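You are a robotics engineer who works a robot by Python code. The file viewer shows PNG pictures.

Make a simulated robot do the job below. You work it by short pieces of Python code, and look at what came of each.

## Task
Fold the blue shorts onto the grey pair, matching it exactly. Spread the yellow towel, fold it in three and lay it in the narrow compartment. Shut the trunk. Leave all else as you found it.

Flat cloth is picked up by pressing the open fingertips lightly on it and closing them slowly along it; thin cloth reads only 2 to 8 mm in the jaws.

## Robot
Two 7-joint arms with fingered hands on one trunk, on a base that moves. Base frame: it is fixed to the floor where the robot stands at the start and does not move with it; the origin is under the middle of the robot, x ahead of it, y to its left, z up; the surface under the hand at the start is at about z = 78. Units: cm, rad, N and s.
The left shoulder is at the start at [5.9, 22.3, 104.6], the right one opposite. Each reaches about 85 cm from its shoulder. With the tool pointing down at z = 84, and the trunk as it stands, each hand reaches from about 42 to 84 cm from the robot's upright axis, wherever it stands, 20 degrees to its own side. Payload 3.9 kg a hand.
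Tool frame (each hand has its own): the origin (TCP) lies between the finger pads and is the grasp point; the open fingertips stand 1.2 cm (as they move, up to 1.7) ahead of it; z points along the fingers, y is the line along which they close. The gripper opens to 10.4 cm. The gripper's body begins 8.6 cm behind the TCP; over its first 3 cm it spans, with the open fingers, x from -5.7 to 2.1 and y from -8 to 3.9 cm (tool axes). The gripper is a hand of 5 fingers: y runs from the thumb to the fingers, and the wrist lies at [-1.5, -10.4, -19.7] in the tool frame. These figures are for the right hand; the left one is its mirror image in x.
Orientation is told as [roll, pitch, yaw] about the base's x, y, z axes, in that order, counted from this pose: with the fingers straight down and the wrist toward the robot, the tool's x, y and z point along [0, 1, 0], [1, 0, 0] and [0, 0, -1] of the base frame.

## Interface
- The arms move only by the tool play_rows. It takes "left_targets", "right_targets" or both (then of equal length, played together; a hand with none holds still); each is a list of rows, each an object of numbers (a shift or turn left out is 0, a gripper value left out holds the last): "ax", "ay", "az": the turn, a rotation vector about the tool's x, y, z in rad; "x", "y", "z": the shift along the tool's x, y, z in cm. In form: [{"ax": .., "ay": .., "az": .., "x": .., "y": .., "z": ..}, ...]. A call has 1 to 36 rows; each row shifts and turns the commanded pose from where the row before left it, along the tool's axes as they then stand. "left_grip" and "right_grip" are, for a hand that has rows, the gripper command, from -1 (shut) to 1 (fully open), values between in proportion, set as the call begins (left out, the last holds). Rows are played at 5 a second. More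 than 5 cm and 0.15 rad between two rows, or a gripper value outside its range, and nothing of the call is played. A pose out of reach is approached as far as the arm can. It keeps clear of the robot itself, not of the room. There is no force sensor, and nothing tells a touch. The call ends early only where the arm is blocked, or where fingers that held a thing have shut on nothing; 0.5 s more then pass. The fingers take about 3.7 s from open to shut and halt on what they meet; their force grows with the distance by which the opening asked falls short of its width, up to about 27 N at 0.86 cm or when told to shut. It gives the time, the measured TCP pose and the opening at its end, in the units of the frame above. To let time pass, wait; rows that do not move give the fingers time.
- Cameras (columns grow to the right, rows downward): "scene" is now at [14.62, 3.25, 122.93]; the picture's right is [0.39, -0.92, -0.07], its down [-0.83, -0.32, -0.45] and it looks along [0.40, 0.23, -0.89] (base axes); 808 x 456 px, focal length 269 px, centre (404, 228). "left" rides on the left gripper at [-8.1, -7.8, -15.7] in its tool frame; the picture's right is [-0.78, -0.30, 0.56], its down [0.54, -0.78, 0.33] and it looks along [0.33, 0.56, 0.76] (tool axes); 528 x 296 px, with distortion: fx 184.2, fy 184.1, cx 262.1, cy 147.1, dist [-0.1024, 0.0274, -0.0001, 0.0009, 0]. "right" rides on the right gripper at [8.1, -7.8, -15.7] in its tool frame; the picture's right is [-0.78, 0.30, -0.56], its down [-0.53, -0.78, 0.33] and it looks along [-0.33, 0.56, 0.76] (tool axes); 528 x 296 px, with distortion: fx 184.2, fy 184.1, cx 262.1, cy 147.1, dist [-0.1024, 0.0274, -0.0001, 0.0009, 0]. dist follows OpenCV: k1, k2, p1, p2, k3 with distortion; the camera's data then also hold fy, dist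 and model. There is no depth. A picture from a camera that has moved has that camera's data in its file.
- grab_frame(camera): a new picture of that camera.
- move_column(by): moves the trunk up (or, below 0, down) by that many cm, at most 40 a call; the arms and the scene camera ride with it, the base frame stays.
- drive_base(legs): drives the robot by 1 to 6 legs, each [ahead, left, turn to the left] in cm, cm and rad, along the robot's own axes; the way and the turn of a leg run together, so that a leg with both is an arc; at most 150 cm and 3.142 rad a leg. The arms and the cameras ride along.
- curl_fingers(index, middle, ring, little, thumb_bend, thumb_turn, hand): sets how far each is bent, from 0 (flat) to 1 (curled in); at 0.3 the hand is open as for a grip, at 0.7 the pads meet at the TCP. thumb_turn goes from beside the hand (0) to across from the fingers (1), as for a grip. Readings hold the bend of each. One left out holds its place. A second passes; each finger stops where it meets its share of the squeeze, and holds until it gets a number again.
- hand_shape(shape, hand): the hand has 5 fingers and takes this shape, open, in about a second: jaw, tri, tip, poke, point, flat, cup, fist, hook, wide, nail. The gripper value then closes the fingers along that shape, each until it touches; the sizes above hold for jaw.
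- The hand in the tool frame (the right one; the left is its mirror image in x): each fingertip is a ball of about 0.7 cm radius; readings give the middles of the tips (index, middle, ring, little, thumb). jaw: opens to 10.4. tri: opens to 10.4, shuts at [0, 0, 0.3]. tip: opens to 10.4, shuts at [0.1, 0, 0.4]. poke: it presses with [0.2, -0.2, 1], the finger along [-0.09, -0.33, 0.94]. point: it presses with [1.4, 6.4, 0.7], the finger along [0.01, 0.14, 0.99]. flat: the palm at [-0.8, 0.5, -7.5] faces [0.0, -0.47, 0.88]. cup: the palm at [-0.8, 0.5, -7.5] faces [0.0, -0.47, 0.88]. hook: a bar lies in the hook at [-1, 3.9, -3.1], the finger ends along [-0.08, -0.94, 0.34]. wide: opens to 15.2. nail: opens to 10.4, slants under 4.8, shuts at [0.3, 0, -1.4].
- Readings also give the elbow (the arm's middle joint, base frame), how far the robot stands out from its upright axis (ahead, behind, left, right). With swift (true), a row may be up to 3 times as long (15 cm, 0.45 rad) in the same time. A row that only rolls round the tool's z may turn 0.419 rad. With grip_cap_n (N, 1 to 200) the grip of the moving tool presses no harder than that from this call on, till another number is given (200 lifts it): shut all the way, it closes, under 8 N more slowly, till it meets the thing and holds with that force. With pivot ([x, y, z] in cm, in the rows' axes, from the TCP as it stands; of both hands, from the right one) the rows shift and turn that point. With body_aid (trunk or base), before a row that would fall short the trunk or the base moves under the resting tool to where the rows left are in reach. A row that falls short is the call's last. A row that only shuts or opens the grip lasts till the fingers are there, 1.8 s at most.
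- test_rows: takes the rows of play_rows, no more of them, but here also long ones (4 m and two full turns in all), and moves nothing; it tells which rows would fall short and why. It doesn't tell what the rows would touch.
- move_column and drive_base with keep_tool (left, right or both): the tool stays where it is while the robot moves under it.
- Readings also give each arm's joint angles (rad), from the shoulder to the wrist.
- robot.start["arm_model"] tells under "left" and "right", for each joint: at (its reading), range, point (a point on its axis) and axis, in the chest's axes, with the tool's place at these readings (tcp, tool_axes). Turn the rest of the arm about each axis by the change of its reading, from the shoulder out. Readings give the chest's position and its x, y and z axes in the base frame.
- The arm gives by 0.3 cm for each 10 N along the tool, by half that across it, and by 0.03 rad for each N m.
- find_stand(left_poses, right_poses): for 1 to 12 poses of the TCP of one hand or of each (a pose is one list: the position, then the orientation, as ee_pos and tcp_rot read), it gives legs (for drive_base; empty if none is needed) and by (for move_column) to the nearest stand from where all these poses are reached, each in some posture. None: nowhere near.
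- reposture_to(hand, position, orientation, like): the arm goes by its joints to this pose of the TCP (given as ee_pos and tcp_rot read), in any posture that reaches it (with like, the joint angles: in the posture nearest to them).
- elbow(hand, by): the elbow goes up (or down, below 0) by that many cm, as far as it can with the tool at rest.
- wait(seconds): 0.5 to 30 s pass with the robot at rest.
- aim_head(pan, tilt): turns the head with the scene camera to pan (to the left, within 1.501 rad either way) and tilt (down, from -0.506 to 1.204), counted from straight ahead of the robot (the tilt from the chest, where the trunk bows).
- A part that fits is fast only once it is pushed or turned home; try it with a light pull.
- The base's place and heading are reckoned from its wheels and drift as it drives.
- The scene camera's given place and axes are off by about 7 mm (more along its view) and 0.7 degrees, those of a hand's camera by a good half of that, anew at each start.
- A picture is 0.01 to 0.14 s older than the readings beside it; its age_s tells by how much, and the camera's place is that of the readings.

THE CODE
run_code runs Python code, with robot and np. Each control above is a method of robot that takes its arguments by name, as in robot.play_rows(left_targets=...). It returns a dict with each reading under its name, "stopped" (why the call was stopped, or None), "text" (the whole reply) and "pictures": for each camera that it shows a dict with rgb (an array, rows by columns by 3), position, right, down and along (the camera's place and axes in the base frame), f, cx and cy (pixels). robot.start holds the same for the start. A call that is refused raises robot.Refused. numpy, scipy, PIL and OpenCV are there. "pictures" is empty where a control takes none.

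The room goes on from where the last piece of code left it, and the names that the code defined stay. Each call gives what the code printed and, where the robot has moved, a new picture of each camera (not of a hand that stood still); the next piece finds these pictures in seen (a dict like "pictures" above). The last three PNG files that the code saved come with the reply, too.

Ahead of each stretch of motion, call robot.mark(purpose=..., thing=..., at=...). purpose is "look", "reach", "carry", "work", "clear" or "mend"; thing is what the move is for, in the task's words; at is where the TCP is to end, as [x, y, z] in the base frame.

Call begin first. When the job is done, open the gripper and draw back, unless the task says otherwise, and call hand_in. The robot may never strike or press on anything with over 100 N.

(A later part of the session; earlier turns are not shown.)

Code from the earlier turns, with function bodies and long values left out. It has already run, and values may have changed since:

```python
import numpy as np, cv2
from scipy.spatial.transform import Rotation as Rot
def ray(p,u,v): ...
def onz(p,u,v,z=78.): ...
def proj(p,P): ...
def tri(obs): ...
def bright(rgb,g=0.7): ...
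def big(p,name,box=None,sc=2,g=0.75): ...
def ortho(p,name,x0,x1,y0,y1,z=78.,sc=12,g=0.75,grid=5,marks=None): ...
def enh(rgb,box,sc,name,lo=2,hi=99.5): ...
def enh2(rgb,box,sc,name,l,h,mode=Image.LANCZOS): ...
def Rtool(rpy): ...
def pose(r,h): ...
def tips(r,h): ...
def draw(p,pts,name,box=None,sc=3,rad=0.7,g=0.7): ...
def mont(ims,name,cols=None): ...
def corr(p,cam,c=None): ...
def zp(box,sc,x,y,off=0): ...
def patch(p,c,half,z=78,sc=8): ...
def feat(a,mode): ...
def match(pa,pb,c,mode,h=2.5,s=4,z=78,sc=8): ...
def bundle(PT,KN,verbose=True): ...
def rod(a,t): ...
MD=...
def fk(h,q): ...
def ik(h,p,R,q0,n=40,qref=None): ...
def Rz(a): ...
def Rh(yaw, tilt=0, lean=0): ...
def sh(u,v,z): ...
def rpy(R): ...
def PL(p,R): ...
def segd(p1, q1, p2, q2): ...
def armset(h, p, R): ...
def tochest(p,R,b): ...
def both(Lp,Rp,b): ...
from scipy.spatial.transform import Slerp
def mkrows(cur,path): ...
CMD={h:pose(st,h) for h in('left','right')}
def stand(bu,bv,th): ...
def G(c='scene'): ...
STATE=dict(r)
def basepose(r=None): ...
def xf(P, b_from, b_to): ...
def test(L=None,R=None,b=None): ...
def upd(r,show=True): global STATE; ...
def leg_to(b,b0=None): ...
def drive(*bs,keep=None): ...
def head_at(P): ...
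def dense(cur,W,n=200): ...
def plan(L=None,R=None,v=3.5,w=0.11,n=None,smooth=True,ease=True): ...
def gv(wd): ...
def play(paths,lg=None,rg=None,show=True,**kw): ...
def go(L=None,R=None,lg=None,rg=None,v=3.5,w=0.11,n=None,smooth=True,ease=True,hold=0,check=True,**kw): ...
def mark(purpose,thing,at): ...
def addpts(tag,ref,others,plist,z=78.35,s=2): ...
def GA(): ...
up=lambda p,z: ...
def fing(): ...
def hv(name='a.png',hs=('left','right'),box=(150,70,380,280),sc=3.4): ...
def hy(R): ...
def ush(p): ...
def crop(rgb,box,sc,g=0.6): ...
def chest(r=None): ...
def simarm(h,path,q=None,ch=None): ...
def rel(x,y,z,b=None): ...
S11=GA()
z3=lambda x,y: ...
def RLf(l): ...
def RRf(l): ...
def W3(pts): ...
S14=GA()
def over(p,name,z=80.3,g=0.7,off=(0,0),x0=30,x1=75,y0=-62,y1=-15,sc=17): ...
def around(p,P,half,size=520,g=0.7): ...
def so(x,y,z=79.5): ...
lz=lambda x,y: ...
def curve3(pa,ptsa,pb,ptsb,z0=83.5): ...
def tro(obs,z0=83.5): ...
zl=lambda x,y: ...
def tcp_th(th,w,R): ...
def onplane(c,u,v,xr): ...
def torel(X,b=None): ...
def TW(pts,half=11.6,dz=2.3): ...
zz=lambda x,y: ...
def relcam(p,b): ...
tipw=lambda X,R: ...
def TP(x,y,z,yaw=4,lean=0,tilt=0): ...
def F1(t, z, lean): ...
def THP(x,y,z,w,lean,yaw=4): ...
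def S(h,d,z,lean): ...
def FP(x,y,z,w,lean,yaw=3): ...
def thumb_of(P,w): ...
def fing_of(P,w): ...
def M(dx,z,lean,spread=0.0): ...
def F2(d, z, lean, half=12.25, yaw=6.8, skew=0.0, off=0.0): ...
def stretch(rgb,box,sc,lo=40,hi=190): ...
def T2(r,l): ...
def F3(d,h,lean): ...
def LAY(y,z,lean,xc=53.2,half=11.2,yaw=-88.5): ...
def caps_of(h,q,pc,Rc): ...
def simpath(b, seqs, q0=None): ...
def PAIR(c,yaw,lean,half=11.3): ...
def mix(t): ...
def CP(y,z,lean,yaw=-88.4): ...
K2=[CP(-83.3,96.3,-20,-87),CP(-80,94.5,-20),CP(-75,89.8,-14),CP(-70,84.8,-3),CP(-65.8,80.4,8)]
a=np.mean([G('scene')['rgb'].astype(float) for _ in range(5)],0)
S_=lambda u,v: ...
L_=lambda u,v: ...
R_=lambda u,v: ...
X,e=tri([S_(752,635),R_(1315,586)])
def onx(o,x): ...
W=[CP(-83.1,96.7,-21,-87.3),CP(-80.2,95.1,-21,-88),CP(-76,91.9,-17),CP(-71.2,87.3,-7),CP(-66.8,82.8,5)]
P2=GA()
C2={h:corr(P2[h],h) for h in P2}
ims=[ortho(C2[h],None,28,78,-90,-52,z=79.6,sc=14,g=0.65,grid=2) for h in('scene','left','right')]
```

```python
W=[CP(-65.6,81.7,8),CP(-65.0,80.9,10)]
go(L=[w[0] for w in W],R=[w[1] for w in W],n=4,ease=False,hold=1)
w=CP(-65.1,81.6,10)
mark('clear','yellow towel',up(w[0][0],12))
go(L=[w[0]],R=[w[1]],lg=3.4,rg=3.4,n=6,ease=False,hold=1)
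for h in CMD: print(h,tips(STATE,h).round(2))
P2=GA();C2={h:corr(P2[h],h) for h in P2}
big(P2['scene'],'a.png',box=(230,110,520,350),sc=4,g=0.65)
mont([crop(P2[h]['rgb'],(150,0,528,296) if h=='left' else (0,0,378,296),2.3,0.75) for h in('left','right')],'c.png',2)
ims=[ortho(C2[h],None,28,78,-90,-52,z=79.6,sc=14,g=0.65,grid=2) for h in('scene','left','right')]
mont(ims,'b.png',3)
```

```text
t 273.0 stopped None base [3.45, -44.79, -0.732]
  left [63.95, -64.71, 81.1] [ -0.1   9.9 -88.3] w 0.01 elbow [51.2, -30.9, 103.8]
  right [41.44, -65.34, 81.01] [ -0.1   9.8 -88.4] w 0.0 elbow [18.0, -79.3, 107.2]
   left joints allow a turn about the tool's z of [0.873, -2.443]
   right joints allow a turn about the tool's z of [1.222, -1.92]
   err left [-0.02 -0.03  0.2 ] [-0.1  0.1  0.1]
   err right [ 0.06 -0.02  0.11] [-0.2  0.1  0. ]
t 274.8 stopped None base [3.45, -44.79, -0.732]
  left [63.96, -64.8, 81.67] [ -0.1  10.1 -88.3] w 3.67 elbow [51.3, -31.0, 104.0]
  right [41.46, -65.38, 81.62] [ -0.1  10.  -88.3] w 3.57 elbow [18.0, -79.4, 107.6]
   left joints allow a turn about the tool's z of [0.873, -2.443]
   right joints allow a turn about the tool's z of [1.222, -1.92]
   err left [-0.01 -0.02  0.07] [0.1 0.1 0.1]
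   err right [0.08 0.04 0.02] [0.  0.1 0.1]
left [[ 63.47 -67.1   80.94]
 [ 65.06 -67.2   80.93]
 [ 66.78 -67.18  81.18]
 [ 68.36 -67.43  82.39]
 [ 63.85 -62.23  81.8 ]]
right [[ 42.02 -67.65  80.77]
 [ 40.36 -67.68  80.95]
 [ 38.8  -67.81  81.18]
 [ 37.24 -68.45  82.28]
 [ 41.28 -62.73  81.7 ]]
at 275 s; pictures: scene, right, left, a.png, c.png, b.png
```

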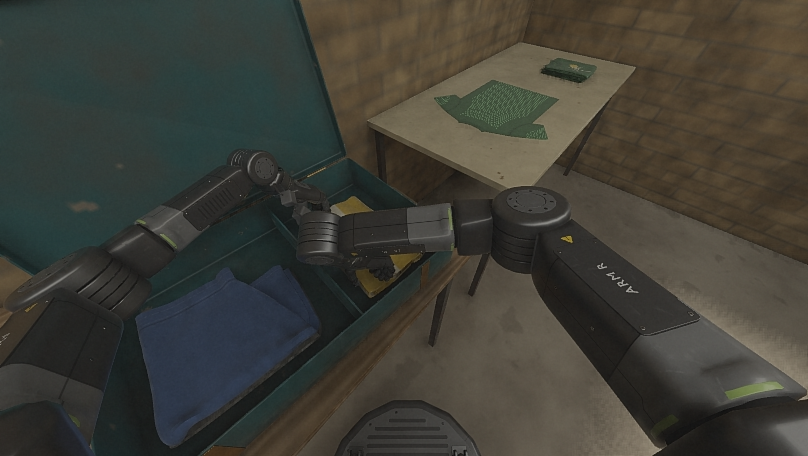

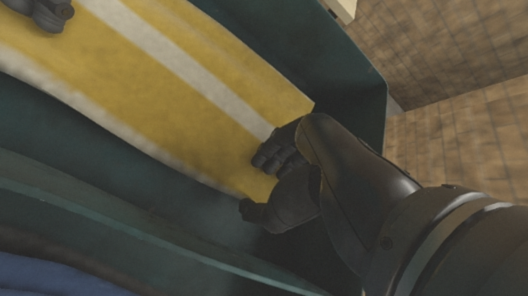

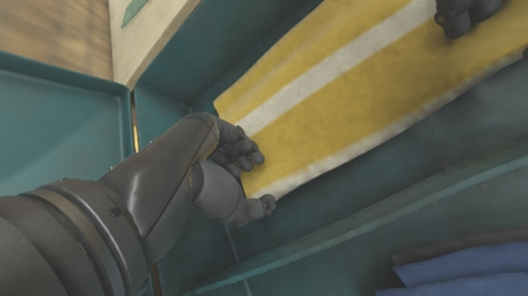

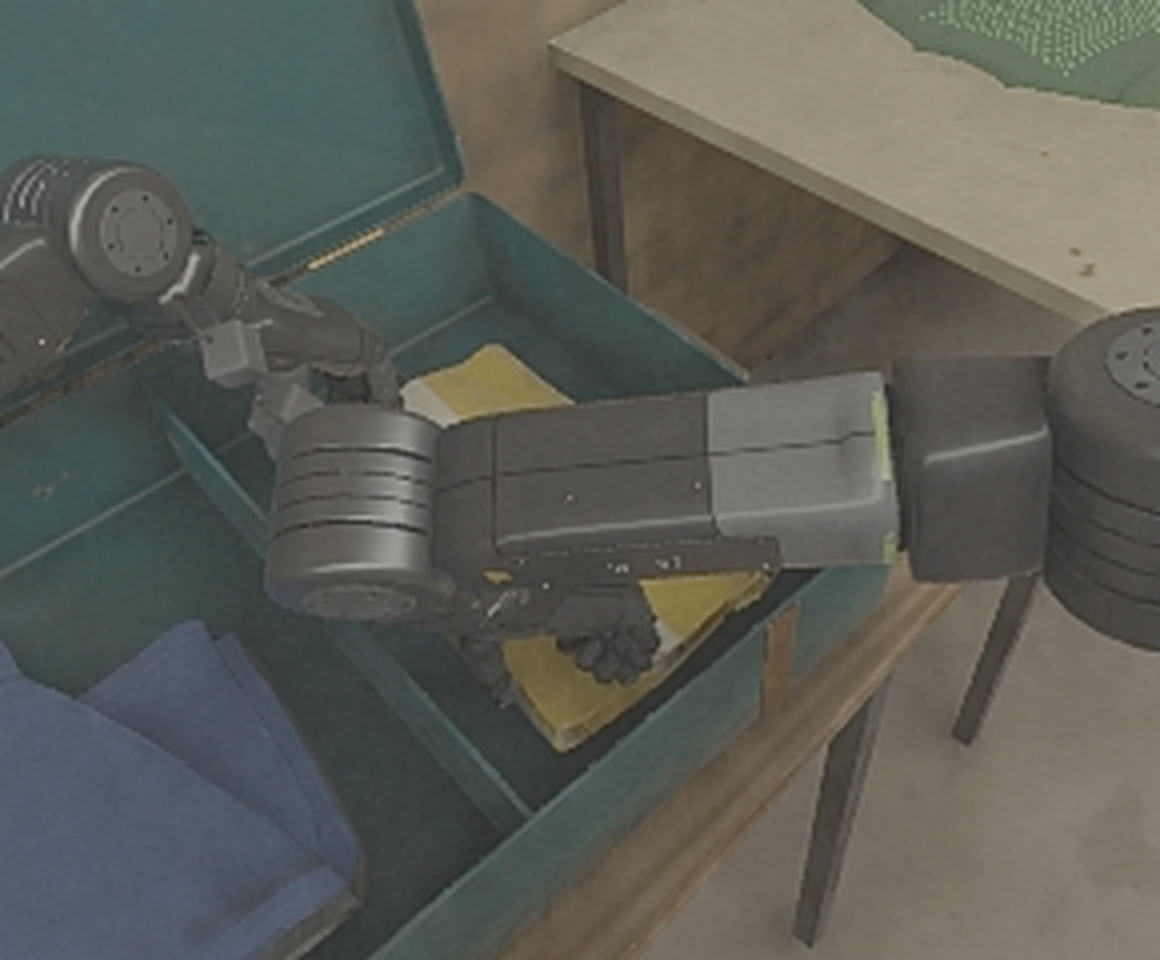

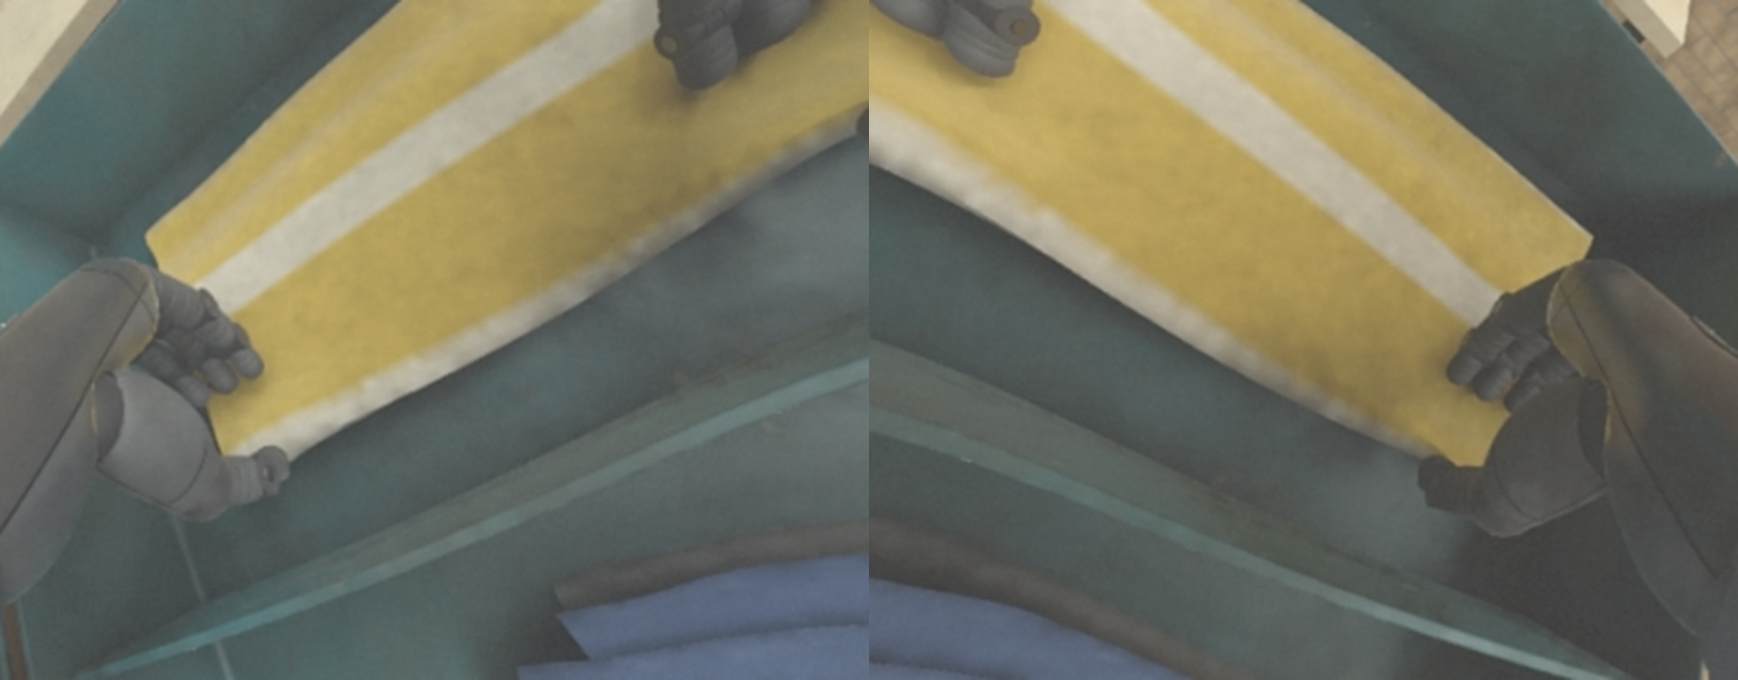

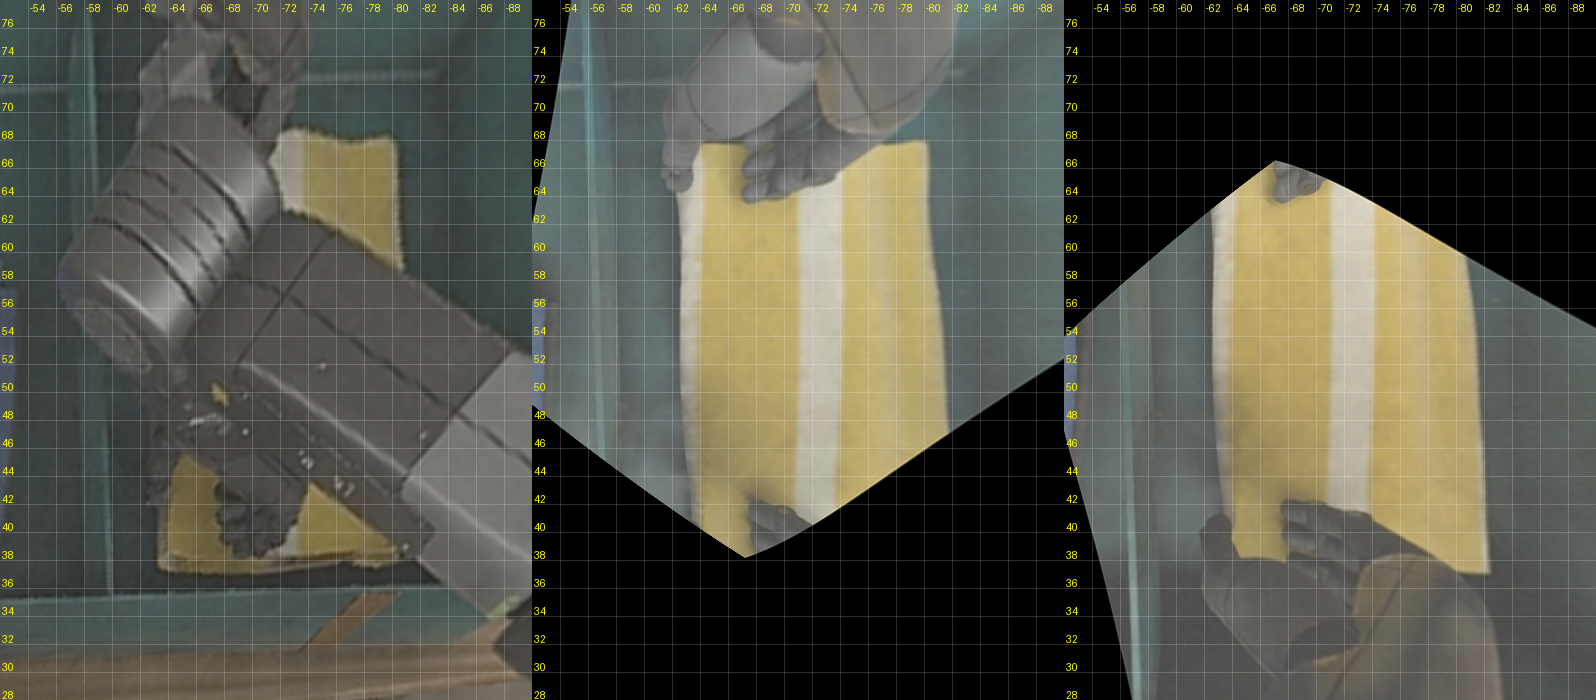

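```python
def findpics():
    out=[]
    def rec(n,v,d):
        if isinstance(v,dict):
            if 'rgb' in v and 'position' in v: out.append((n,v))
            elif d<3:
                for k,x in list(v.items()): rec(n+'.'+str(k),x,d+1)
        elif isinstance(v,(list,tuple)) and d<2 and len(v)<40:
            for k,x in enumerate(v): rec(n+'.'+str(k),x,d+1)
    for n,v in list(globals().items()):
        if not n.startswith('_'): rec(n,v,0)
    rec('start',robot.start,0)
    return out
HP=np.array([83,-51.4,131.])
cand=[];seenid=set()
for n,p in findpics():
    if id(p['rgb']) in seenid: continue
    seenid.add(id(p['rgb']))
    uv=proj(p,HP)[0];hh,ww=p['rgb'].shape[:2]
    d=HP-np.array(p['position']);cz=d@np.array(p['along'])/np.linalg.norm(d)
    if 0<uv[0]<ww and 0<uv[1]<hh and cz>0.4: cand.append((n,p)); print(n,uv.round(0),np.round(p['position'],0),round(np.linalg.norm(d)))
mont([around(p,HP,16,400,0.6) for n,p in cand[:12]],'d.png',4)
```

```text
S11.right [500. 152.] [ 43.  -3. 134.] 63
S14.right [361.  13.] [ 50. -42. 116.] 37
T5.right [424. 260.] [ 32.  47. 134.] 111
T7.right [515. 212.] [ 33.  47. 114.] 112
at 275 s; pictures: d.png
```

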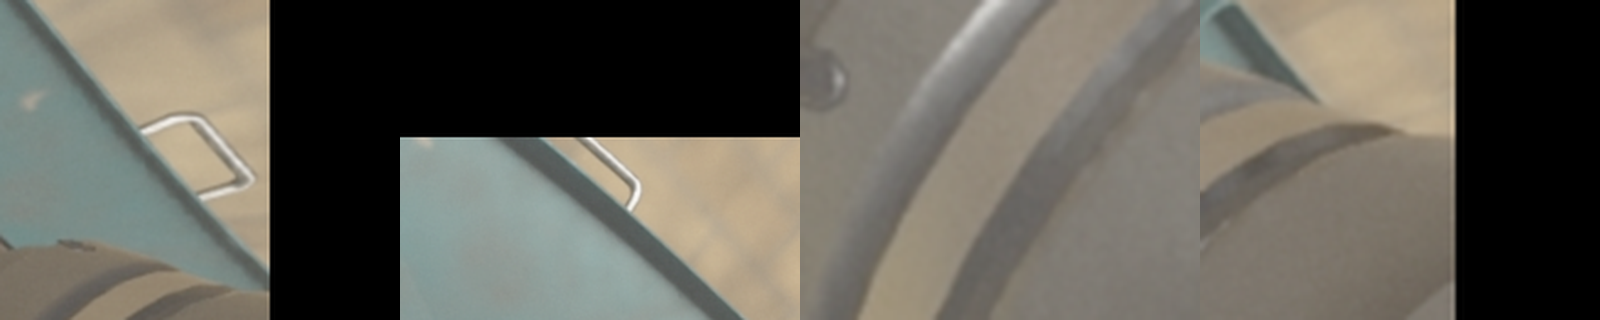

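```python
mark('look','trunk lid handle',STATE['left_ee_pos'])
upd(robot.aim_head(pan=0.5,tilt=0.42))
P3=GA();C3={h:corr(P3[h],h) for h in P3}
big(P3['scene'],'a.png',sc=2,g=0.65)
a=dict(C3['scene']);a['rgb']=np.mean([G('scene')['rgb'].astype(float) for _ in range(4)],0)
uvh=proj(a,[85,-51.4,132.5])[0];print(uvh,C3['scene']['position'])
u0,v0=int(uvh[0])-45,int(uvh[1])-25
stretch(a['rgb'],(u0,v0,u0+90,v0+55),14,15,170).save('d.png');print(u0,v0)
```

```text
t 276.1 stopped None base [3.45, -44.79, -0.732]
  left [63.97, -64.79, 81.65] [ -0.1  10.1 -88.3] w 3.67 elbow [51.3, -31.0, 104.0]
  right [41.44, -65.41, 81.6] [ -0.1  10.  -88.3] w 3.55 elbow [18.0, -79.5, 107.5]
[352.96 122.32] [ 14.73 -47.75 139.41]
307 97
at 276 s; pictures: scene, a.png, d.png
```

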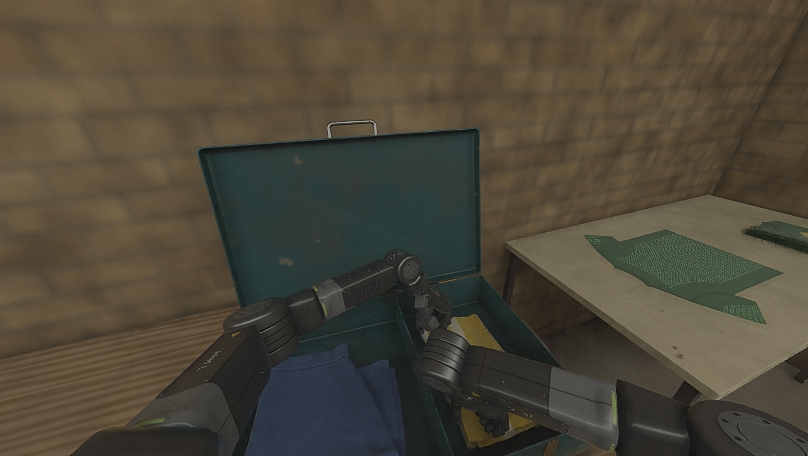

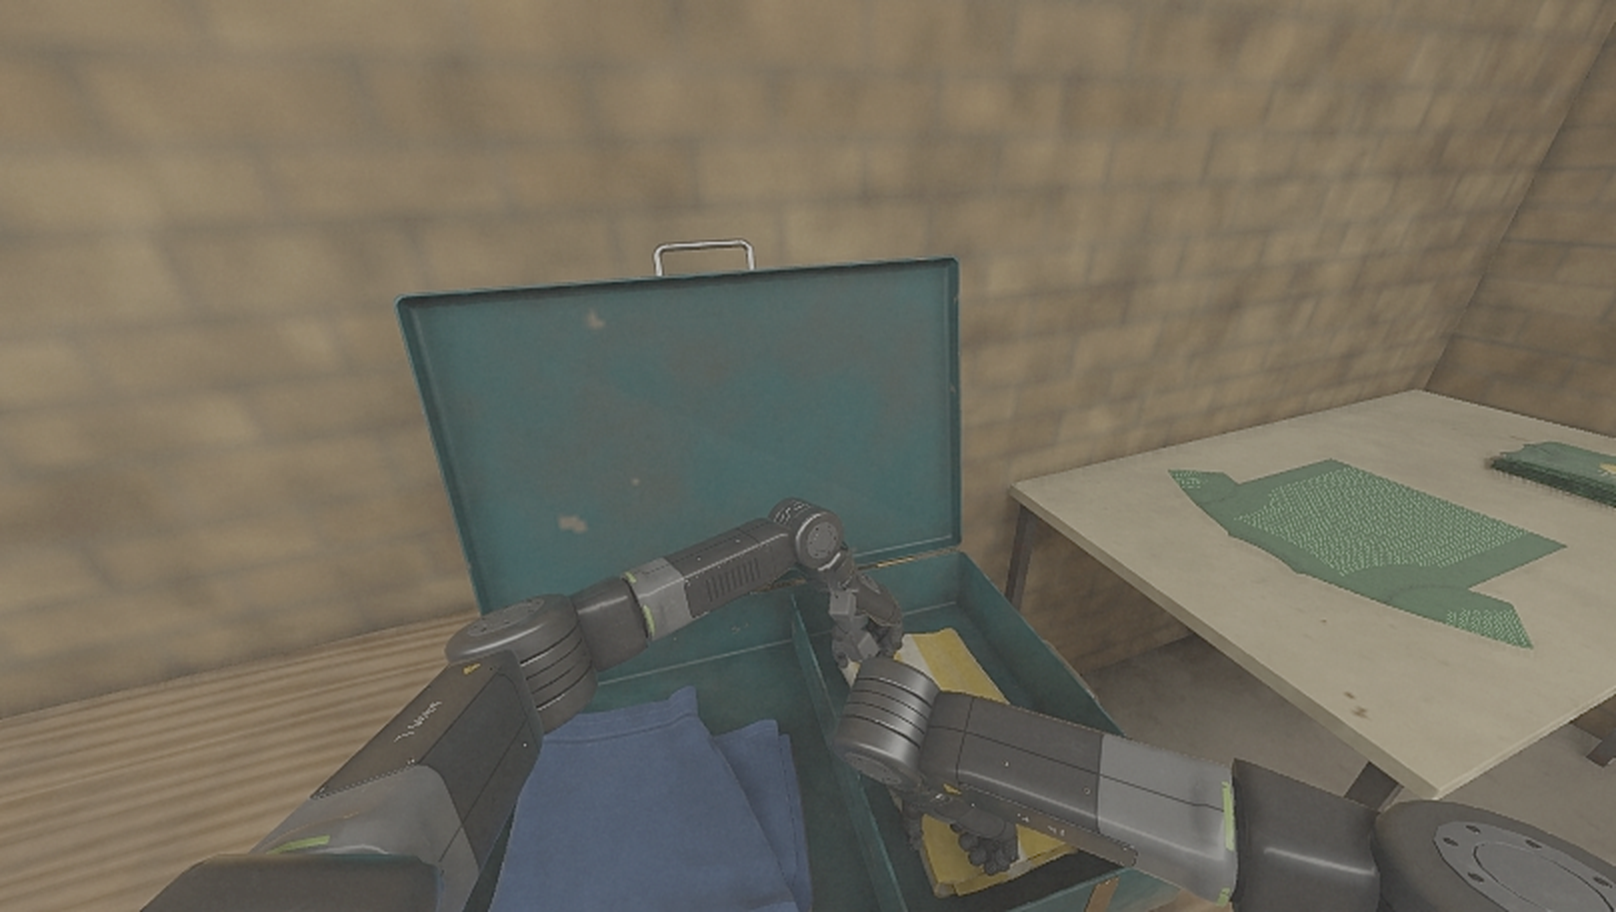

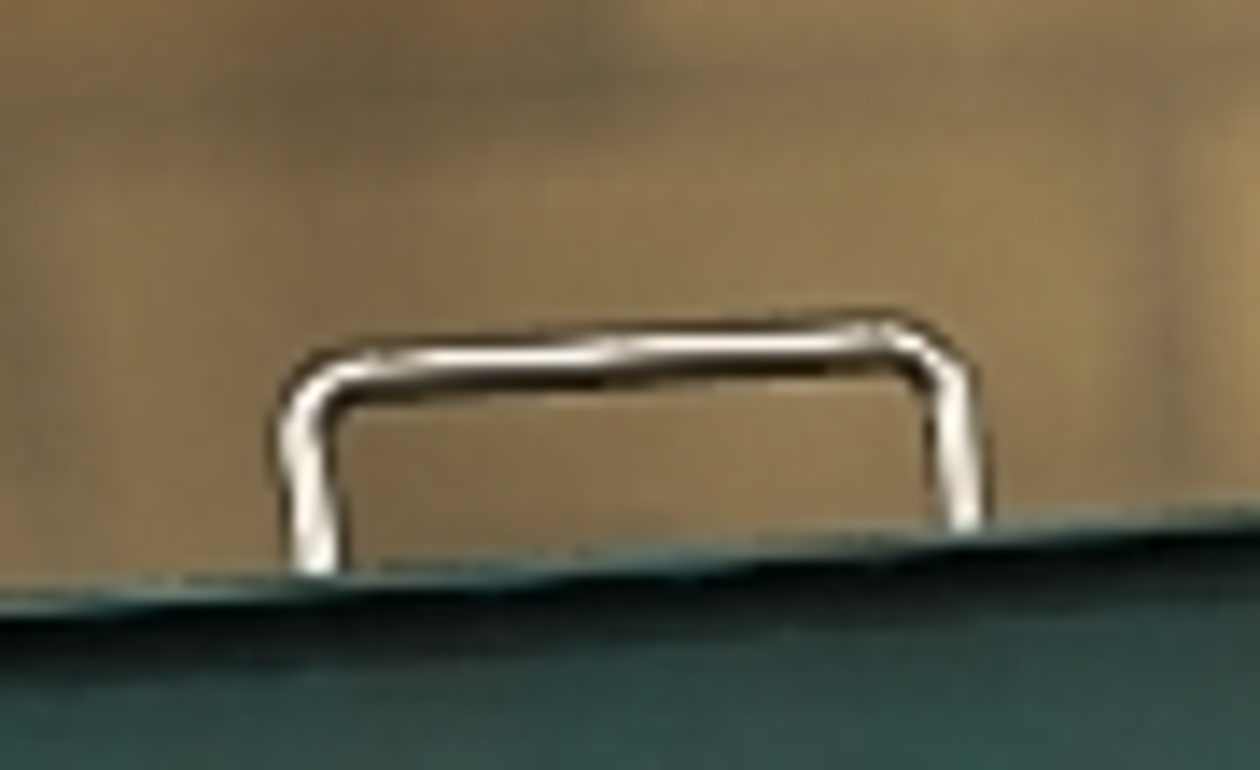

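```python
sc_=C3['scene']
PH=np.radians(1.6); H0=np.array([73.35,-52.0,88.75]); AX=np.array([-np.sin(PH),np.cos(PH),0]); FX=np.array([np.cos(PH),np.sin(PH),0]); ZZ=np.array([0,0,1.])
def LID(th,r,n=0,s=0):
    t=np.radians(th); return H0+s*AX+r*(-np.cos(t)*FX+np.sin(t)*ZZ)+n*(np.sin(t)*FX+np.cos(t)*ZZ)
for nm,u,v in [('top left',394/2,297/2),('top right',960/2,257/2),('rim under handle',307+640/14,97+553/14)]:
    d=ray(sc_,u-.5,v-.5);o=sc_['position']
    for r in(41.0,41.5,42):
        ts=np.linspace(50,100,5000);X=o+ts[:,None]*d-H0;rr=np.hypot(X@FX,X[:,2]);i=np.argmin(abs(rr-r)+(X@FX<0)*100);x=X[i]
        print(nm,r,(x+H0).round(1),'th',round(np.degrees(np.arctan2(x[2],-x@FX)),1),'s',round(x@AX,1))
S11r=corr(S11['right'],'right');S14r=corr(S14['right'],'right')
for th in(102,103,104):
    from scipy.optimize import least_squares
    f=lambda p:np.r_[proj(sc_,LID(th,p[0],1.5,p[1]))[0]-[307+632/14-.5,97+360/14-.5]]
    p=least_squares(f,[45,0]).x;print(th,p.round(2),LID(th,p[0],1.5,p[1]).round(1))
pts=[LID(103,45.3,1.5,s) for s in(-6,0,6)]+[LID(103,41.4,n,s) for s in(-32.5,-6,6,32.5) for n in(0,3)]
mont([draw(S11r,pts,None,box=(440,100,528,200),sc=8,rad=0.4),draw(sc_,pts,None,box=(307,97,397,152),sc=9,rad=0.4)],'d.png')
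```

```text
top left 41.0 [ 78.5 -19.5 130. ] th 98.3 s 32.4
top left 41.5 [ 78.5 -19.5 130. ] th 98.3 s 32.4
top left 42 [ 83.7 -17.1 129.2] th 105.6 s 34.6
top right 41.0 [ 80.2 -82.3 130. ] th 98.3 s -30.5
top right 41.5 [ 80.2 -82.3 130. ] th 98.3 s -30.5
top right 42 [ 85.5 -85.1 129.2] th 105.5 s -33.4
rim under handle 41.0 [ 79.2 -50.6 130.2] th 98.1 s 1.2
rim under handle 41.5 [ 79.2 -50.6 130.2] th 98.1 s 1.2
rim under handle 42 [ 82.4 -50.7 129.8] th 102.5 s 1.0
102 [45.17  0.65] [ 84.2 -51.1 132.6]
103 [45.29  0.59] [ 85.  -51.1 132.5]
104 [45.43  0.53] [ 85.8 -51.1 132.5]
at 276 s; pictures: d.png
```

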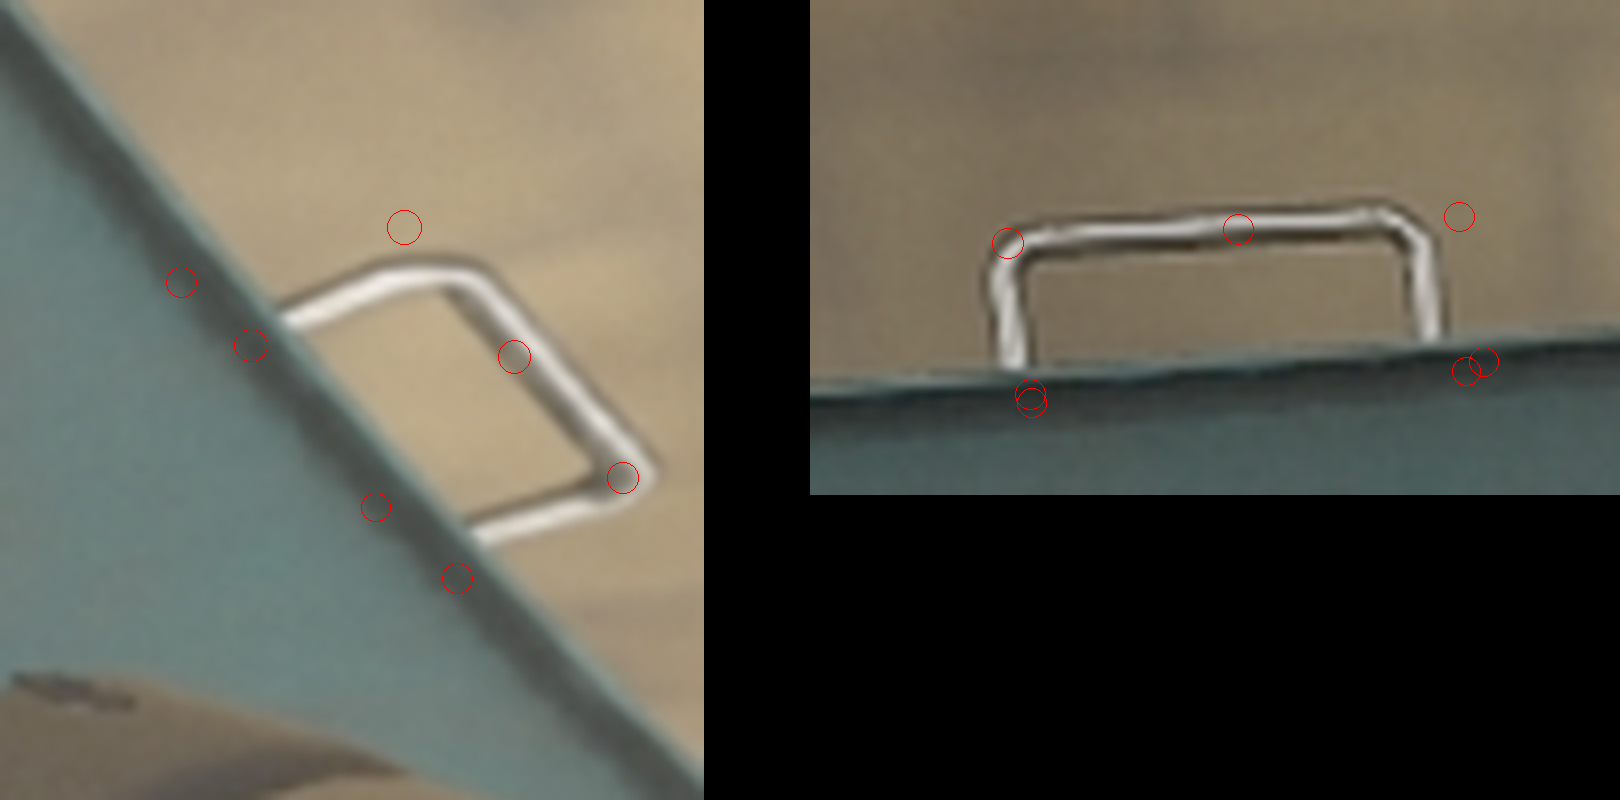

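```python
RB,NB,TH0=45.25,1.5,102.5
def GRIP(th,lean,back=0.0,yaw=1.6,zb=-0.9,s=-0.9,yb=0.0):
    R=Rh(yaw,0,lean); return (LID(th,RB,NB,s)-R@np.array([0,yb,zb+back]),R)
def chest_at(b):
    b0=basepose(); pc,Rc=chest(); R=Rz(b[2]-b0[2])
    return R@(pc-[b0[0],b0[1],0])+[b[0],b[1],0],R@Rc
def densify(seq,step=2.5):
    out=[]
    for a,c in zip(seq[:-1],seq[1:]):
        n=int(max(1,np.linalg.norm(a[0]-c[0])/step,np.linalg.norm(Rot.from_matrix(a[1].T@c[1]).as_rotvec())/0.08))
        Rs=Slerp([0,1],Rot.from_matrix([a[1],c[1]])); out+=[(a[0]+(c[0]-a[0])*t,Rs(t).as_matrix()) for t in np.arange(1,n+1)/n]
    return out
def lid_dist(P,th):
    t=np.radians(th);x=P-H0;r=x@(-np.cos(t)*FX+np.sin(t)*ZZ);n=x@(np.sin(t)*FX+np.cos(t)*ZZ);s=x@AX-0.7
    return np.linalg.norm([max(0,r-42,-r),max(0,n-3,-n),max(0,abs(s)-32.7)])
def body_clear(h,q):
    tp,tR,P,A=fk(h,q);sg=1 if h=='left' else -1
    S,E,W=P[1],P[3],P[5];cam=tp+tR@np.array([-8.1*sg,-7.8,-15.7])
    body=[(np.array([1.,-7,-35]),np.array([1.,-7,2]),11.),(np.array([1.,7,-35]),np.array([1.,7,2]),11.),(np.array([1.,0,18]),np.array([1.,0,24]),11.)]
    f=lambda a,b_,c,d:float(segd(a[None],b_[None],c[None],d[None])[0])
    return min(f(a,b_,c,d)-r1-r2 for a,b_,r1 in[(S+0.6*(E-S),E,6),(E,W,5),(W,tp,4),(W,cam,3)] for c,d,r2 in body)
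def run(h,items,q=None,verbose=True,every=4):
    q=np.array(STATE[h+'_joint angles'] if q is None else q);worst=[0,99,99,99]
    for k,(p,b,th) in enumerate(items):
        pc,Rc=chest_at(b); q,e=ik(h,Rc.T@(p[0]-pc),Rc.T@p[1],q,n=25)
        S,E,W,tp,R=caps_of(h,q,pc,Rc)
        ld=min(lid_dist(a+(c-a)*t,th) for a,c in((S,E),(E,W)) for t in np.linspace(0,1,5))-6
        bc=body_clear(h,q); jm=min((q-MD[h]['rg'][:,0]).min(),(MD[h]['rg'][:,1]-q).min())
        worst=[max(worst[0],e),min(worst[1],ld),min(worst[2],bc),min(worst[3],jm)]
        if verbose and (k%every==0 or k==len(items)-1): print(round(th),p[0].round(0),q.round(2),'E',E.round(0),'err',round(e,2),'lid',round(ld,1),'body',round(bc,1))
    return q,np.round(worst,2)
bN=basepose()
UPL=[CMD['left'],(np.array([63.6,-65.2,92.]),Rh(-86,0,5)),(np.array([64.5,-61,108.]),Rh(-55,0,-12)),(np.array([69,-55,126.]),Rh(-20,0,-28)),GRIP(TH0,-36,back=9,yaw=-3),GRIP(TH0,-36,yaw=1.6)]
q1,w=run('left',[(p,bN,TH0) for p in densify(UPL)]);print(w)
lean_of=lambda th:np.interp(th,[0,40,75,TH0],[-62,-48,-36,-36])
q2,w=run('left',[(GRIP(th,lean_of(th)),bN,th) for th in np.arange(TH0,64,-3)],q1,every=2);print(w)
```

```text
102 [ 64. -65.  84.] [ 1.15  0.72 -1.08  1.26  1.37 -1.15 -0.39] E [ 52. -30. 105.] err 0.0 lid 5.8 body 15.3
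102 [ 64. -65.  94.] [ 1.25  0.83 -1.01  1.45  1.38 -1.21 -0.18] E [ 53. -28. 108.] err 0.0 lid 9.1 body 16.3
102 [ 64. -62. 103.] [ 1.31  0.98 -0.94  1.71  1.23 -1.21  0.26] E [ 52. -23. 111.] err 0.0 lid 14.4 body 17.1
102 [ 66. -60. 112.] [ 1.43  1.03 -0.89  1.84  1.04 -1.35  0.6 ] E [ 52. -22. 113.] err 0.0 lid 19.0 body 17.4
102 [ 68. -56. 122.] [ 1.61  0.99 -0.88  1.83  0.84 -1.58  0.79] E [ 53. -23. 117.] err 0.0 lid 19.3 body 17.2
102 [ 73. -54. 130.] [ 1.8   0.87 -0.93  1.61  0.63 -1.68  0.78] E [ 53. -26. 121.] err 0.0 lid 20.1 body 16.5
102 [ 80. -52. 139.] [ 2.    0.69 -1.01  1.14  0.42 -1.56  0.66] E [ 52. -31. 126.] err 0.0 lid 21.5 body 15.2
102 [ 85. -53. 132.] [ 1.86  0.71 -1.04  1.09  0.35 -1.44  0.78] E [ 53. -32. 123.] err 0.0 lid 15.0 body 15.5
[ 0.    5.79 15.18  0.32]
102 [ 85. -53. 132.] [ 1.86  0.71 -1.04  1.09  0.35 -1.44  0.78] E [ 53. -32. 123.] err 0.0 lid 15.0 body 15.5
96 [ 81. -53. 133.] [ 1.87  0.75 -1.03  1.29  0.36 -1.6   0.82] E [ 53. -30. 123.] err 0.0 lid 14.7 body 15.8
90 [ 76. -53. 133.] [ 1.87  0.77 -1.03  1.46  0.37 -1.75  0.86] E [ 53. -30. 123.] err 0.0 lid 13.3 body 15.9
84 [ 71. -53. 133.] [ 1.88  0.77 -1.02  1.61  0.39 -1.9   0.91] E [ 53. -29. 123.] err 0.0 lid 10.6 body 15.9
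78 [ 66. -53. 133.] [ 2.24  0.84 -1.5   1.76  0.72 -1.9   1.21] E [ 50. -25. 129.] err 0.0 lid 8.0 body 15.8
72 [ 62. -53. 132.] [ 2.38  0.83 -1.65  1.9   0.85 -1.96  1.38] E [ 49. -24. 132.] err 0.0 lid 5.6 body 15.5
66 [ 57. -53. 130.] [ 2.59  0.77 -1.87  2.05  1.01 -1.96  1.61] E [ 46. -24. 136.] err 0.0 lid 7.0 body 14.9
[ 0.    5.55 14.86  0.05]
at 276 s; pictures: none, as the robot has not moved
```

```python
import time
t0=time.time()
res=[]
THM=78
yaw_of=lambda th:np.interp(th,[0,60,THM,TH0],[1.6,1.6,-6,1.6])
q2,w=run('left',[(GRIP(th,-36,yaw=yaw_of(th)),bN,th) for th in np.linspace(TH0,THM,9)],q1,verbose=False);print(q2.round(2),w)
for b in [(-12,-66,-15),(-15,-66,-25),(-10,-70,-10),(-14,-62,-30),(-8,-72,0),(-16,-58,-35),(-12,-72,-20),(-10,-62,-10),(-14,-68,-30)]:
    bb=np.array([b[0],b[1],np.radians(b[2])])
    q3,w3=run('left',[(GRIP(THM,-36,yaw=yaw_of(THM)),bN+(bb-bN)*t,THM) for t in np.linspace(0,1,12)],q2,verbose=False)
    for le in(-48,-65):
        lo=lambda th:np.interp(th,[0,THM],[le,-36])
        q4,w4=run('left',[(GRIP(th,lo(th),yaw=yaw_of(th)),bb,th) for th in np.linspace(THM,0,24)],q3,verbose=False)
        print(b,le,w3,q3.round(2),'|',w4,q4.round(2))
print(time.time()-t0)
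```

```text
[ 1.86  0.82 -0.95  1.82  0.51 -1.96  0.93] [ 0.    6.48 15.54  0.04]
(-12, -66, -15) -48 [ 0.    6.48 14.57  0.04] [ 1.83  0.57 -0.93  1.05  0.69 -1.17  0.47] | [9.82 8.99 5.7  0.04] [ 2.02 -0.03 -2.53  2.4   0.88 -1.9   2.96]
(-12, -66, -15) -65 [ 0.    6.48 14.57  0.04] [ 1.83  0.57 -0.93  1.05  0.69 -1.17  0.47] | [14.19  7.59  7.21  0.04] [ 2.01  0.23 -2.53  2.46  0.54 -1.97  2.74]
(-15, -66, -25) -48 [ 0.    6.48 15.95  0.04] [ 1.82  0.77 -0.9   1.09  0.68 -1.2   0.44] | [9.61 7.65 4.97 0.04] [ 0.59  1.04 -1.61  2.43 -0.93 -1.96  1.77]
(-15, -66, -25) -65 [ 0.    6.48 15.95  0.04] [ 1.82  0.77 -0.9   1.09  0.68 -1.2   0.44] | [9.85 6.54 4.5  0.04] [ 0.46  1.01 -1.58  2.31 -1.28 -1.97  1.76]
(-10, -70, -10) -48 [ 0.    6.48 14.48  0.04] [ 1.82  0.55 -0.91  1.07  0.74 -1.15  0.43] | [9.98 7.25 3.46 0.04] [ 0.98  0.91 -2.08  2.43 -0.91 -1.97  1.86]
(-10, -70, -10) -65 [ 0.    6.48 14.48  0.04] [ 1.82  0.55 -0.91  1.07  0.74 -1.15  0.43] | [9.9  6.06 3.08 0.04] [ 0.81  0.91 -2.    2.31 -1.26 -1.97  1.81]
(-14, -62, -30) -48 [ 0.    6.48 16.19  0.04] [ 1.81  0.85 -0.91  1.22  0.63 -1.29  0.53] | [12.04  7.86  2.76  0.07] [ 0.09  0.83 -1.09  2.39 -1.17 -1.83  1.51]
(-14, -62, -30) -65 [ 0.    6.48 16.19  0.04] [ 1.81  0.85 -0.91  1.22  0.63 -1.29  0.53] | [15.37  7.18  2.22  0.05] [-0.1   0.8  -0.97  2.31 -1.5  -1.69  1.58]
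(-8, -72, 0) -48 [ 0.    6.48 12.89  0.04] [ 1.83  0.36 -0.92  0.94  0.8  -1.08  0.37] | [7.83 9.77 3.86 0.04] [ 1.31  0.77 -2.37  2.46 -0.76 -1.96  1.99]
(-8, -72, 0) -65 [ 0.    6.48 12.89  0.04] [ 1.83  0.36 -0.92  0.94  0.8  -1.08  0.37] | [7.58 9.48 3.61 0.04] [ 1.06  0.8  -2.25  2.3  -1.18 -1.97  1.9 ]
(-16, -58, -35) -48 [ 0.    6.48 16.19  0.04] [ 1.83  0.86 -0.92  1.18  0.58 -1.29  0.54] | [10.79  7.47 11.05  0.04] [ 1.89  0.61 -2.44  2.42  0.57 -1.93  2.66]
(-16, -58, -35) -65 [ 0.    6.48 16.19  0.04] [ 1.83  0.86 -0.92  1.18  0.58 -1.29  0.54] | [14.18  6.84  3.64  0.04] [-0.08  0.72 -0.9   2.27 -1.48 -1.69  1.52]
(-12, -72, -20) -48 [ 0.    6.48 16.19  0.04] [ 1.8   0.81 -0.87  1.17  0.76 -1.2   0.39] | [13.12  5.68  5.43  0.04] [ 0.83  1.12 -2.04  2.4  -1.02 -1.97  2.  ]
(-12, -72, -20) -65 [ 0.    6.48 16.19  0.04] [ 1.8   0.81 -0.87  1.17  0.76 -1.2   0.39] | [10.29  8.01  4.74  0.04] [ 0.53  1.13 -1.77  2.35 -1.34 -1.97  1.89]
(-10, -62, -10) -48 [ 0.    6.48 13.15  0.04] [ 1.84  0.39 -0.96  1.01  0.65 -1.17  0.55] | [6.95 7.8  3.63 0.04] [ 1.98 -0.04 -2.47  2.43  0.71 -1.97  2.87]
(-10, -62, -10) -65 [ 0.    6.48 13.15  0.04] [ 1.84  0.39 -0.96  1.01  0.65 -1.17  0.55] | [11.87  7.47  3.98  0.04] [ 2.05 -0.17 -2.53  2.37  0.77 -1.96  2.92]
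(-14, -68, -30) -48 [ 0.    6.48 16.19  0.04] [ 1.8   0.96 -0.86  1.24  0.71 -1.27  0.43] | [13.03  7.23  4.12  0.04] [ 0.28  1.14 -1.43  2.44 -1.09 -1.97  1.84]
(-14, -68, -30) -65 [ 0.    6.48 16.19  0.04] [ 1.8   0.96 -0.86  1.24  0.71 -1.27  0.43] | [12.58  6.48  3.66  0.04] [ 0.12  1.1  -1.33  2.36 -1.39 -1.97  1.79]
2.01216197013855
at 276 s; pictures: none, as the robot has not moved
```

```python
rng=np.random.default_rng(0)
def trial(p,verbose=False):
    thm,lm,ym,bx,by,bh,le,ye,l2=p
    bb=np.array([bx,by,np.radians(bh)])
    lf=lambda th:np.interp(th,[0,thm/2,thm,TH0],[le,l2,lm,-36]); yf=lambda th:np.interp(th,[0,thm,TH0],[ye,ym,1.6])
    it=[(GRIP(th,lf(th),yaw=yf(th)),bN,th) for th in np.linspace(TH0,thm,8)]
    it+=[(GRIP(thm,lm,yaw=ym),bN+(bb-bN)*t,thm) for t in np.linspace(0.1,1,8)]
    it+=[(GRIP(th,lf(th),yaw=yf(th)),bb,th) for th in np.linspace(thm,0,18)[1:]]
    q=q1.copy();sc=9;rows=[]
    for k,(pp,b,th) in enumerate(it):
        pc,Rc=chest_at(b); q,e=ik('left',Rc.T@(pp[0]-pc),Rc.T@pp[1],q,n=15)
        jm=min((q-MD['left']['rg'][:,0]).min(),(MD['left']['rg'][:,1]-q).min(),q[3]-0.4)
        sc=min(sc,jm-e*0.1)
        if sc<-0.3: return sc
        if k%3==0 or k==len(it)-1 or verbose:
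            S,E,W,tp,R=caps_of('left',q,pc,Rc)
            ld=min(lid_dist(a+(c-a)*t,th) for a,c in((S,E),(E,W)) for t in np.linspace(0,1,3))-6
            bc=body_clear('left',q); sc=min(sc,(ld-2)*0.08,(bc-2)*0.08)
            if verbose: print(round(th),np.round(b,2),q.round(2),'E',E.round(0),round(e,2),round(ld,1),round(bc,1))
    return sc
lo=np.array([62,-68,-12,-32,-80,-35,-60,-8,-65]);hi=np.array([86,-30,5,-10,-52,15,-22,8,-25])
t0=time.time();R_=[]
while time.time()-t0<25:
    p=lo+(hi-lo)*rng.random(9)
    if p[1]<-(90-p[0])-52: continue
    R_.append((trial(p),p))
R_.sort(key=lambda x:-x[0]);print(len(R_))
for s,p in R_[:10]: print(round(s,2),p.round(0))
```

```text
718
0.2 [ 77. -63. -10. -16. -61.   4. -27.  -5. -36.]
0.16 [ 76. -64.  -8. -15. -69.  11. -46.   8. -39.]
0.15 [ 75. -66.  -6. -22. -72.  -7. -33.   2. -52.]
0.13 [ 73. -68. -11. -17. -61.  -6. -51.   3. -61.]
0.12 [ 73. -59.  -8. -31. -66. -29. -31.   7. -25.]
0.12 [ 70. -46.   2. -10. -56.  14. -22.  -7. -41.]
0.12 [ 67. -53.  -3. -25. -68. -15. -43.   4. -44.]
0.11 [ 65. -45.  -7. -24. -75.   3. -28.  -6. -44.]
0.11 [ 69. -47.   2. -27. -72. -14. -46.   7. -39.]
0.11 [ 64. -51.  -7. -32. -66. -16. -26.  -3. -38.]
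at 276 s; pictures: none, as the robot has not moved
```

```python
t0=time.time();best=R_[:6]
while time.time()-t0<25:
    s0,p0=best[rng.integers(min(4,len(best)))]
    p=np.clip(p0+(hi-lo)*0.07*rng.standard_normal(9),lo,hi)
    if p[1]<-(90-p[0])-50: p[1]=-(90-p[0])-50
    best.append((trial(p),p));best.sort(key=lambda x:-x[0]);best=best[:6]
for s,p in best: print(round(s,2),p.round(0))
trial(best[0][1],True)
```

```text
0.3 [ 75. -65. -12. -14. -57.  10. -22.  -4. -33.]
0.29 [ 75. -65. -12. -14. -55.   8. -22.  -5. -38.]
0.29 [ 75. -65. -12. -16. -56.   4. -22.  -4. -41.]
0.28 [ 75. -65. -12. -13. -55.  10. -22.  -5. -41.]
0.28 [ 74. -66. -12. -15. -55.   7. -22.  -4. -32.]
0.28 [ 75. -65. -12. -13. -57.  10. -23.  -4. -36.]
102 [  3.45 -44.79  -0.73] [ 1.86  0.71 -1.04  1.09  0.35 -1.44  0.78] E [ 53. -32. 123.] 0.0 15.0 15.5
99 [  3.45 -44.79  -0.73] [ 1.83  0.79 -1.04  1.31  0.33 -1.5   0.83] E [ 53. -29. 122.] 0.0 15.0 16.0
95 [  3.45 -44.79  -0.73] [ 1.81  0.85 -1.04  1.49  0.31 -1.54  0.88] E [ 53. -27. 121.] 0.0 14.8 16.4
91 [  3.45 -44.79  -0.73] [ 1.78  0.9  -1.03  1.66  0.29 -1.57  0.92] E [ 53. -26. 120.] 0.0 13.6 16.7
87 [  3.45 -44.79  -0.73] [ 1.76  0.94 -1.03  1.81  0.26 -1.6   0.97] E [ 53. -25. 119.] 0.0 11.9 16.9
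83 [  3.45 -44.79  -0.73] [ 1.74  0.97 -1.03  1.96  0.22 -1.63  1.01] E [ 53. -23. 119.] 0.0 9.8 17.1
79 [  3.45 -44.79  -0.73] [ 1.72  1.   -1.04  2.09  0.17 -1.66  1.06] E [ 53. -23. 118.] 0.0 7.8 17.2
75 [  3.45 -44.79  -0.73] [ 1.7   1.02 -1.05  2.21  0.11 -1.7   1.1 ] E [ 53. -22. 118.] 0.0 5.7 17.3
75 [  1.75 -45.99  -0.64] [ 1.68  0.96 -1.07  2.13  0.1  -1.59  1.12] E [ 49. -21. 118.] 0.0 8.8 17.0
75 [ -0.43 -47.53  -0.53] [ 1.67  0.86 -1.09  2.    0.09 -1.44  1.14] E [ 45. -20. 118.] 0.0 12.9 16.6
75 [ -2.62 -49.07  -0.41] [ 1.66  0.75 -1.11  1.86  0.08 -1.3   1.15] E [ 40. -20. 118.] 0.0 14.0 16.0
75 [ -4.8  -50.61  -0.29] [ 1.67  0.62 -1.13  1.71  0.07 -1.15  1.16] E [ 36. -21. 118.] 0.0 14.0 15.2
75 [ -6.98 -52.16  -0.18] [ 1.68  0.48 -1.15  1.53  0.07 -0.99  1.17] E [ 32. -22. 118.] 0.0 14.0 14.1
75 [ -9.17 -53.7   -0.06] [ 1.69  0.33 -1.16  1.32  0.07 -0.83  1.18] E [ 27. -24. 119.] 0.0 14.0 12.8
75 [-11.35 -55.24   0.05] [ 1.72  0.15 -1.18  1.07  0.07 -0.64  1.18] E [ 22. -28. 120.] 0.0 14.0 11.0
75 [-13.53 -56.78   0.17] [ 1.77 -0.07 -1.19  0.71  0.1  -0.41  1.17] E [ 18. -33. 121.] 0.0 14.0 8.4
70 [-13.53 -56.78   0.17] [ 1.76  0.04 -1.22  0.98  0.21 -0.6   1.12] E [ 17. -29. 121.] 0.0 14.6 9.7
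66 [-13.53 -56.78   0.17] [ 1.76  0.12 -1.23  1.18  0.29 -0.77  1.1 ] E [ 17. -27. 121.] 0.0 15.1 10.5
62 [-13.53 -56.78   0.17] [ 1.76  0.17 -1.24  1.35  0.35 -0.91  1.1 ] E [ 17. -25. 121.] 0.0 15.7 11.1
57 [-13.53 -56.78   0.17] [ 1.76  0.21 -1.24  1.48  0.41 -1.03  1.1 ] E [ 16. -24. 121.] 0.0 16.2 11.5
53 [-13.53 -56.78   0.17] [ 1.75  0.24 -1.24  1.6   0.45 -1.15  1.12] E [ 16. -23. 120.] 0.0 16.7 11.8
48 [-13.53 -56.78   0.17] [ 1.74  0.27 -1.24  1.71  0.5  -1.25  1.14] E [ 16. -22. 120.] 0.0 17.2 12.1
44 [-13.53 -56.78   0.17] [ 1.73  0.28 -1.25  1.8   0.54 -1.35  1.17] E [ 15. -21. 120.] 0.0 17.6 12.2
40 [-13.53 -56.78   0.17] [ 1.71  0.29 -1.26  1.88  0.57 -1.43  1.21] E [ 15. -21. 119.] 0.0 17.9 12.3
35 [-13.53 -56.78   0.17] [ 1.68  0.3  -1.27  1.96  0.57 -1.5   1.26] E [ 15. -21. 118.] 0.0 17.3 12.5
31 [-13.53 -56.78   0.17] [ 1.64  0.31 -1.31  2.04  0.54 -1.55  1.31] E [ 15. -21. 117.] 0.0 16.0 12.6
26 [-13.53 -56.78   0.17] [ 1.6   0.31 -1.35  2.11  0.5  -1.6   1.37] E [ 15. -21. 115.] 0.0 15.0 12.7
22 [-13.53 -56.78   0.17] [ 1.55  0.31 -1.4   2.16  0.45 -1.63  1.42] E [ 15. -21. 114.] 0.0 14.3 12.7
18 [-13.53 -56.78   0.17] [ 1.5   0.31 -1.45  2.2   0.4  -1.66  1.46] E [ 15. -21. 112.] 0.0 13.6 11.9
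13 [-13.53 -56.78   0.17] [ 1.45  0.3  -1.51  2.21  0.33 -1.67  1.51] E [ 15. -21. 110.] 0.0 13.4 11.3
9 [-13.53 -56.78   0.17] [ 1.39  0.3  -1.58  2.21  0.27 -1.67  1.54] E [ 15. -21. 108.] 0.0 13.6 10.9
4 [-13.53 -56.78   0.17] [ 1.33  0.3  -1.64  2.19  0.2  -1.65  1.57] E [ 14. -21. 106.] 0.0 14.2 10.8
0 [-13.53 -56.78   0.17] [ 1.28  0.3  -1.69  2.15  0.15 -1.62  1.6 ] E [ 14. -21. 105.] 0.0 15.2 11.0
at 276 s; pictures: none, as the robot has not moved
```

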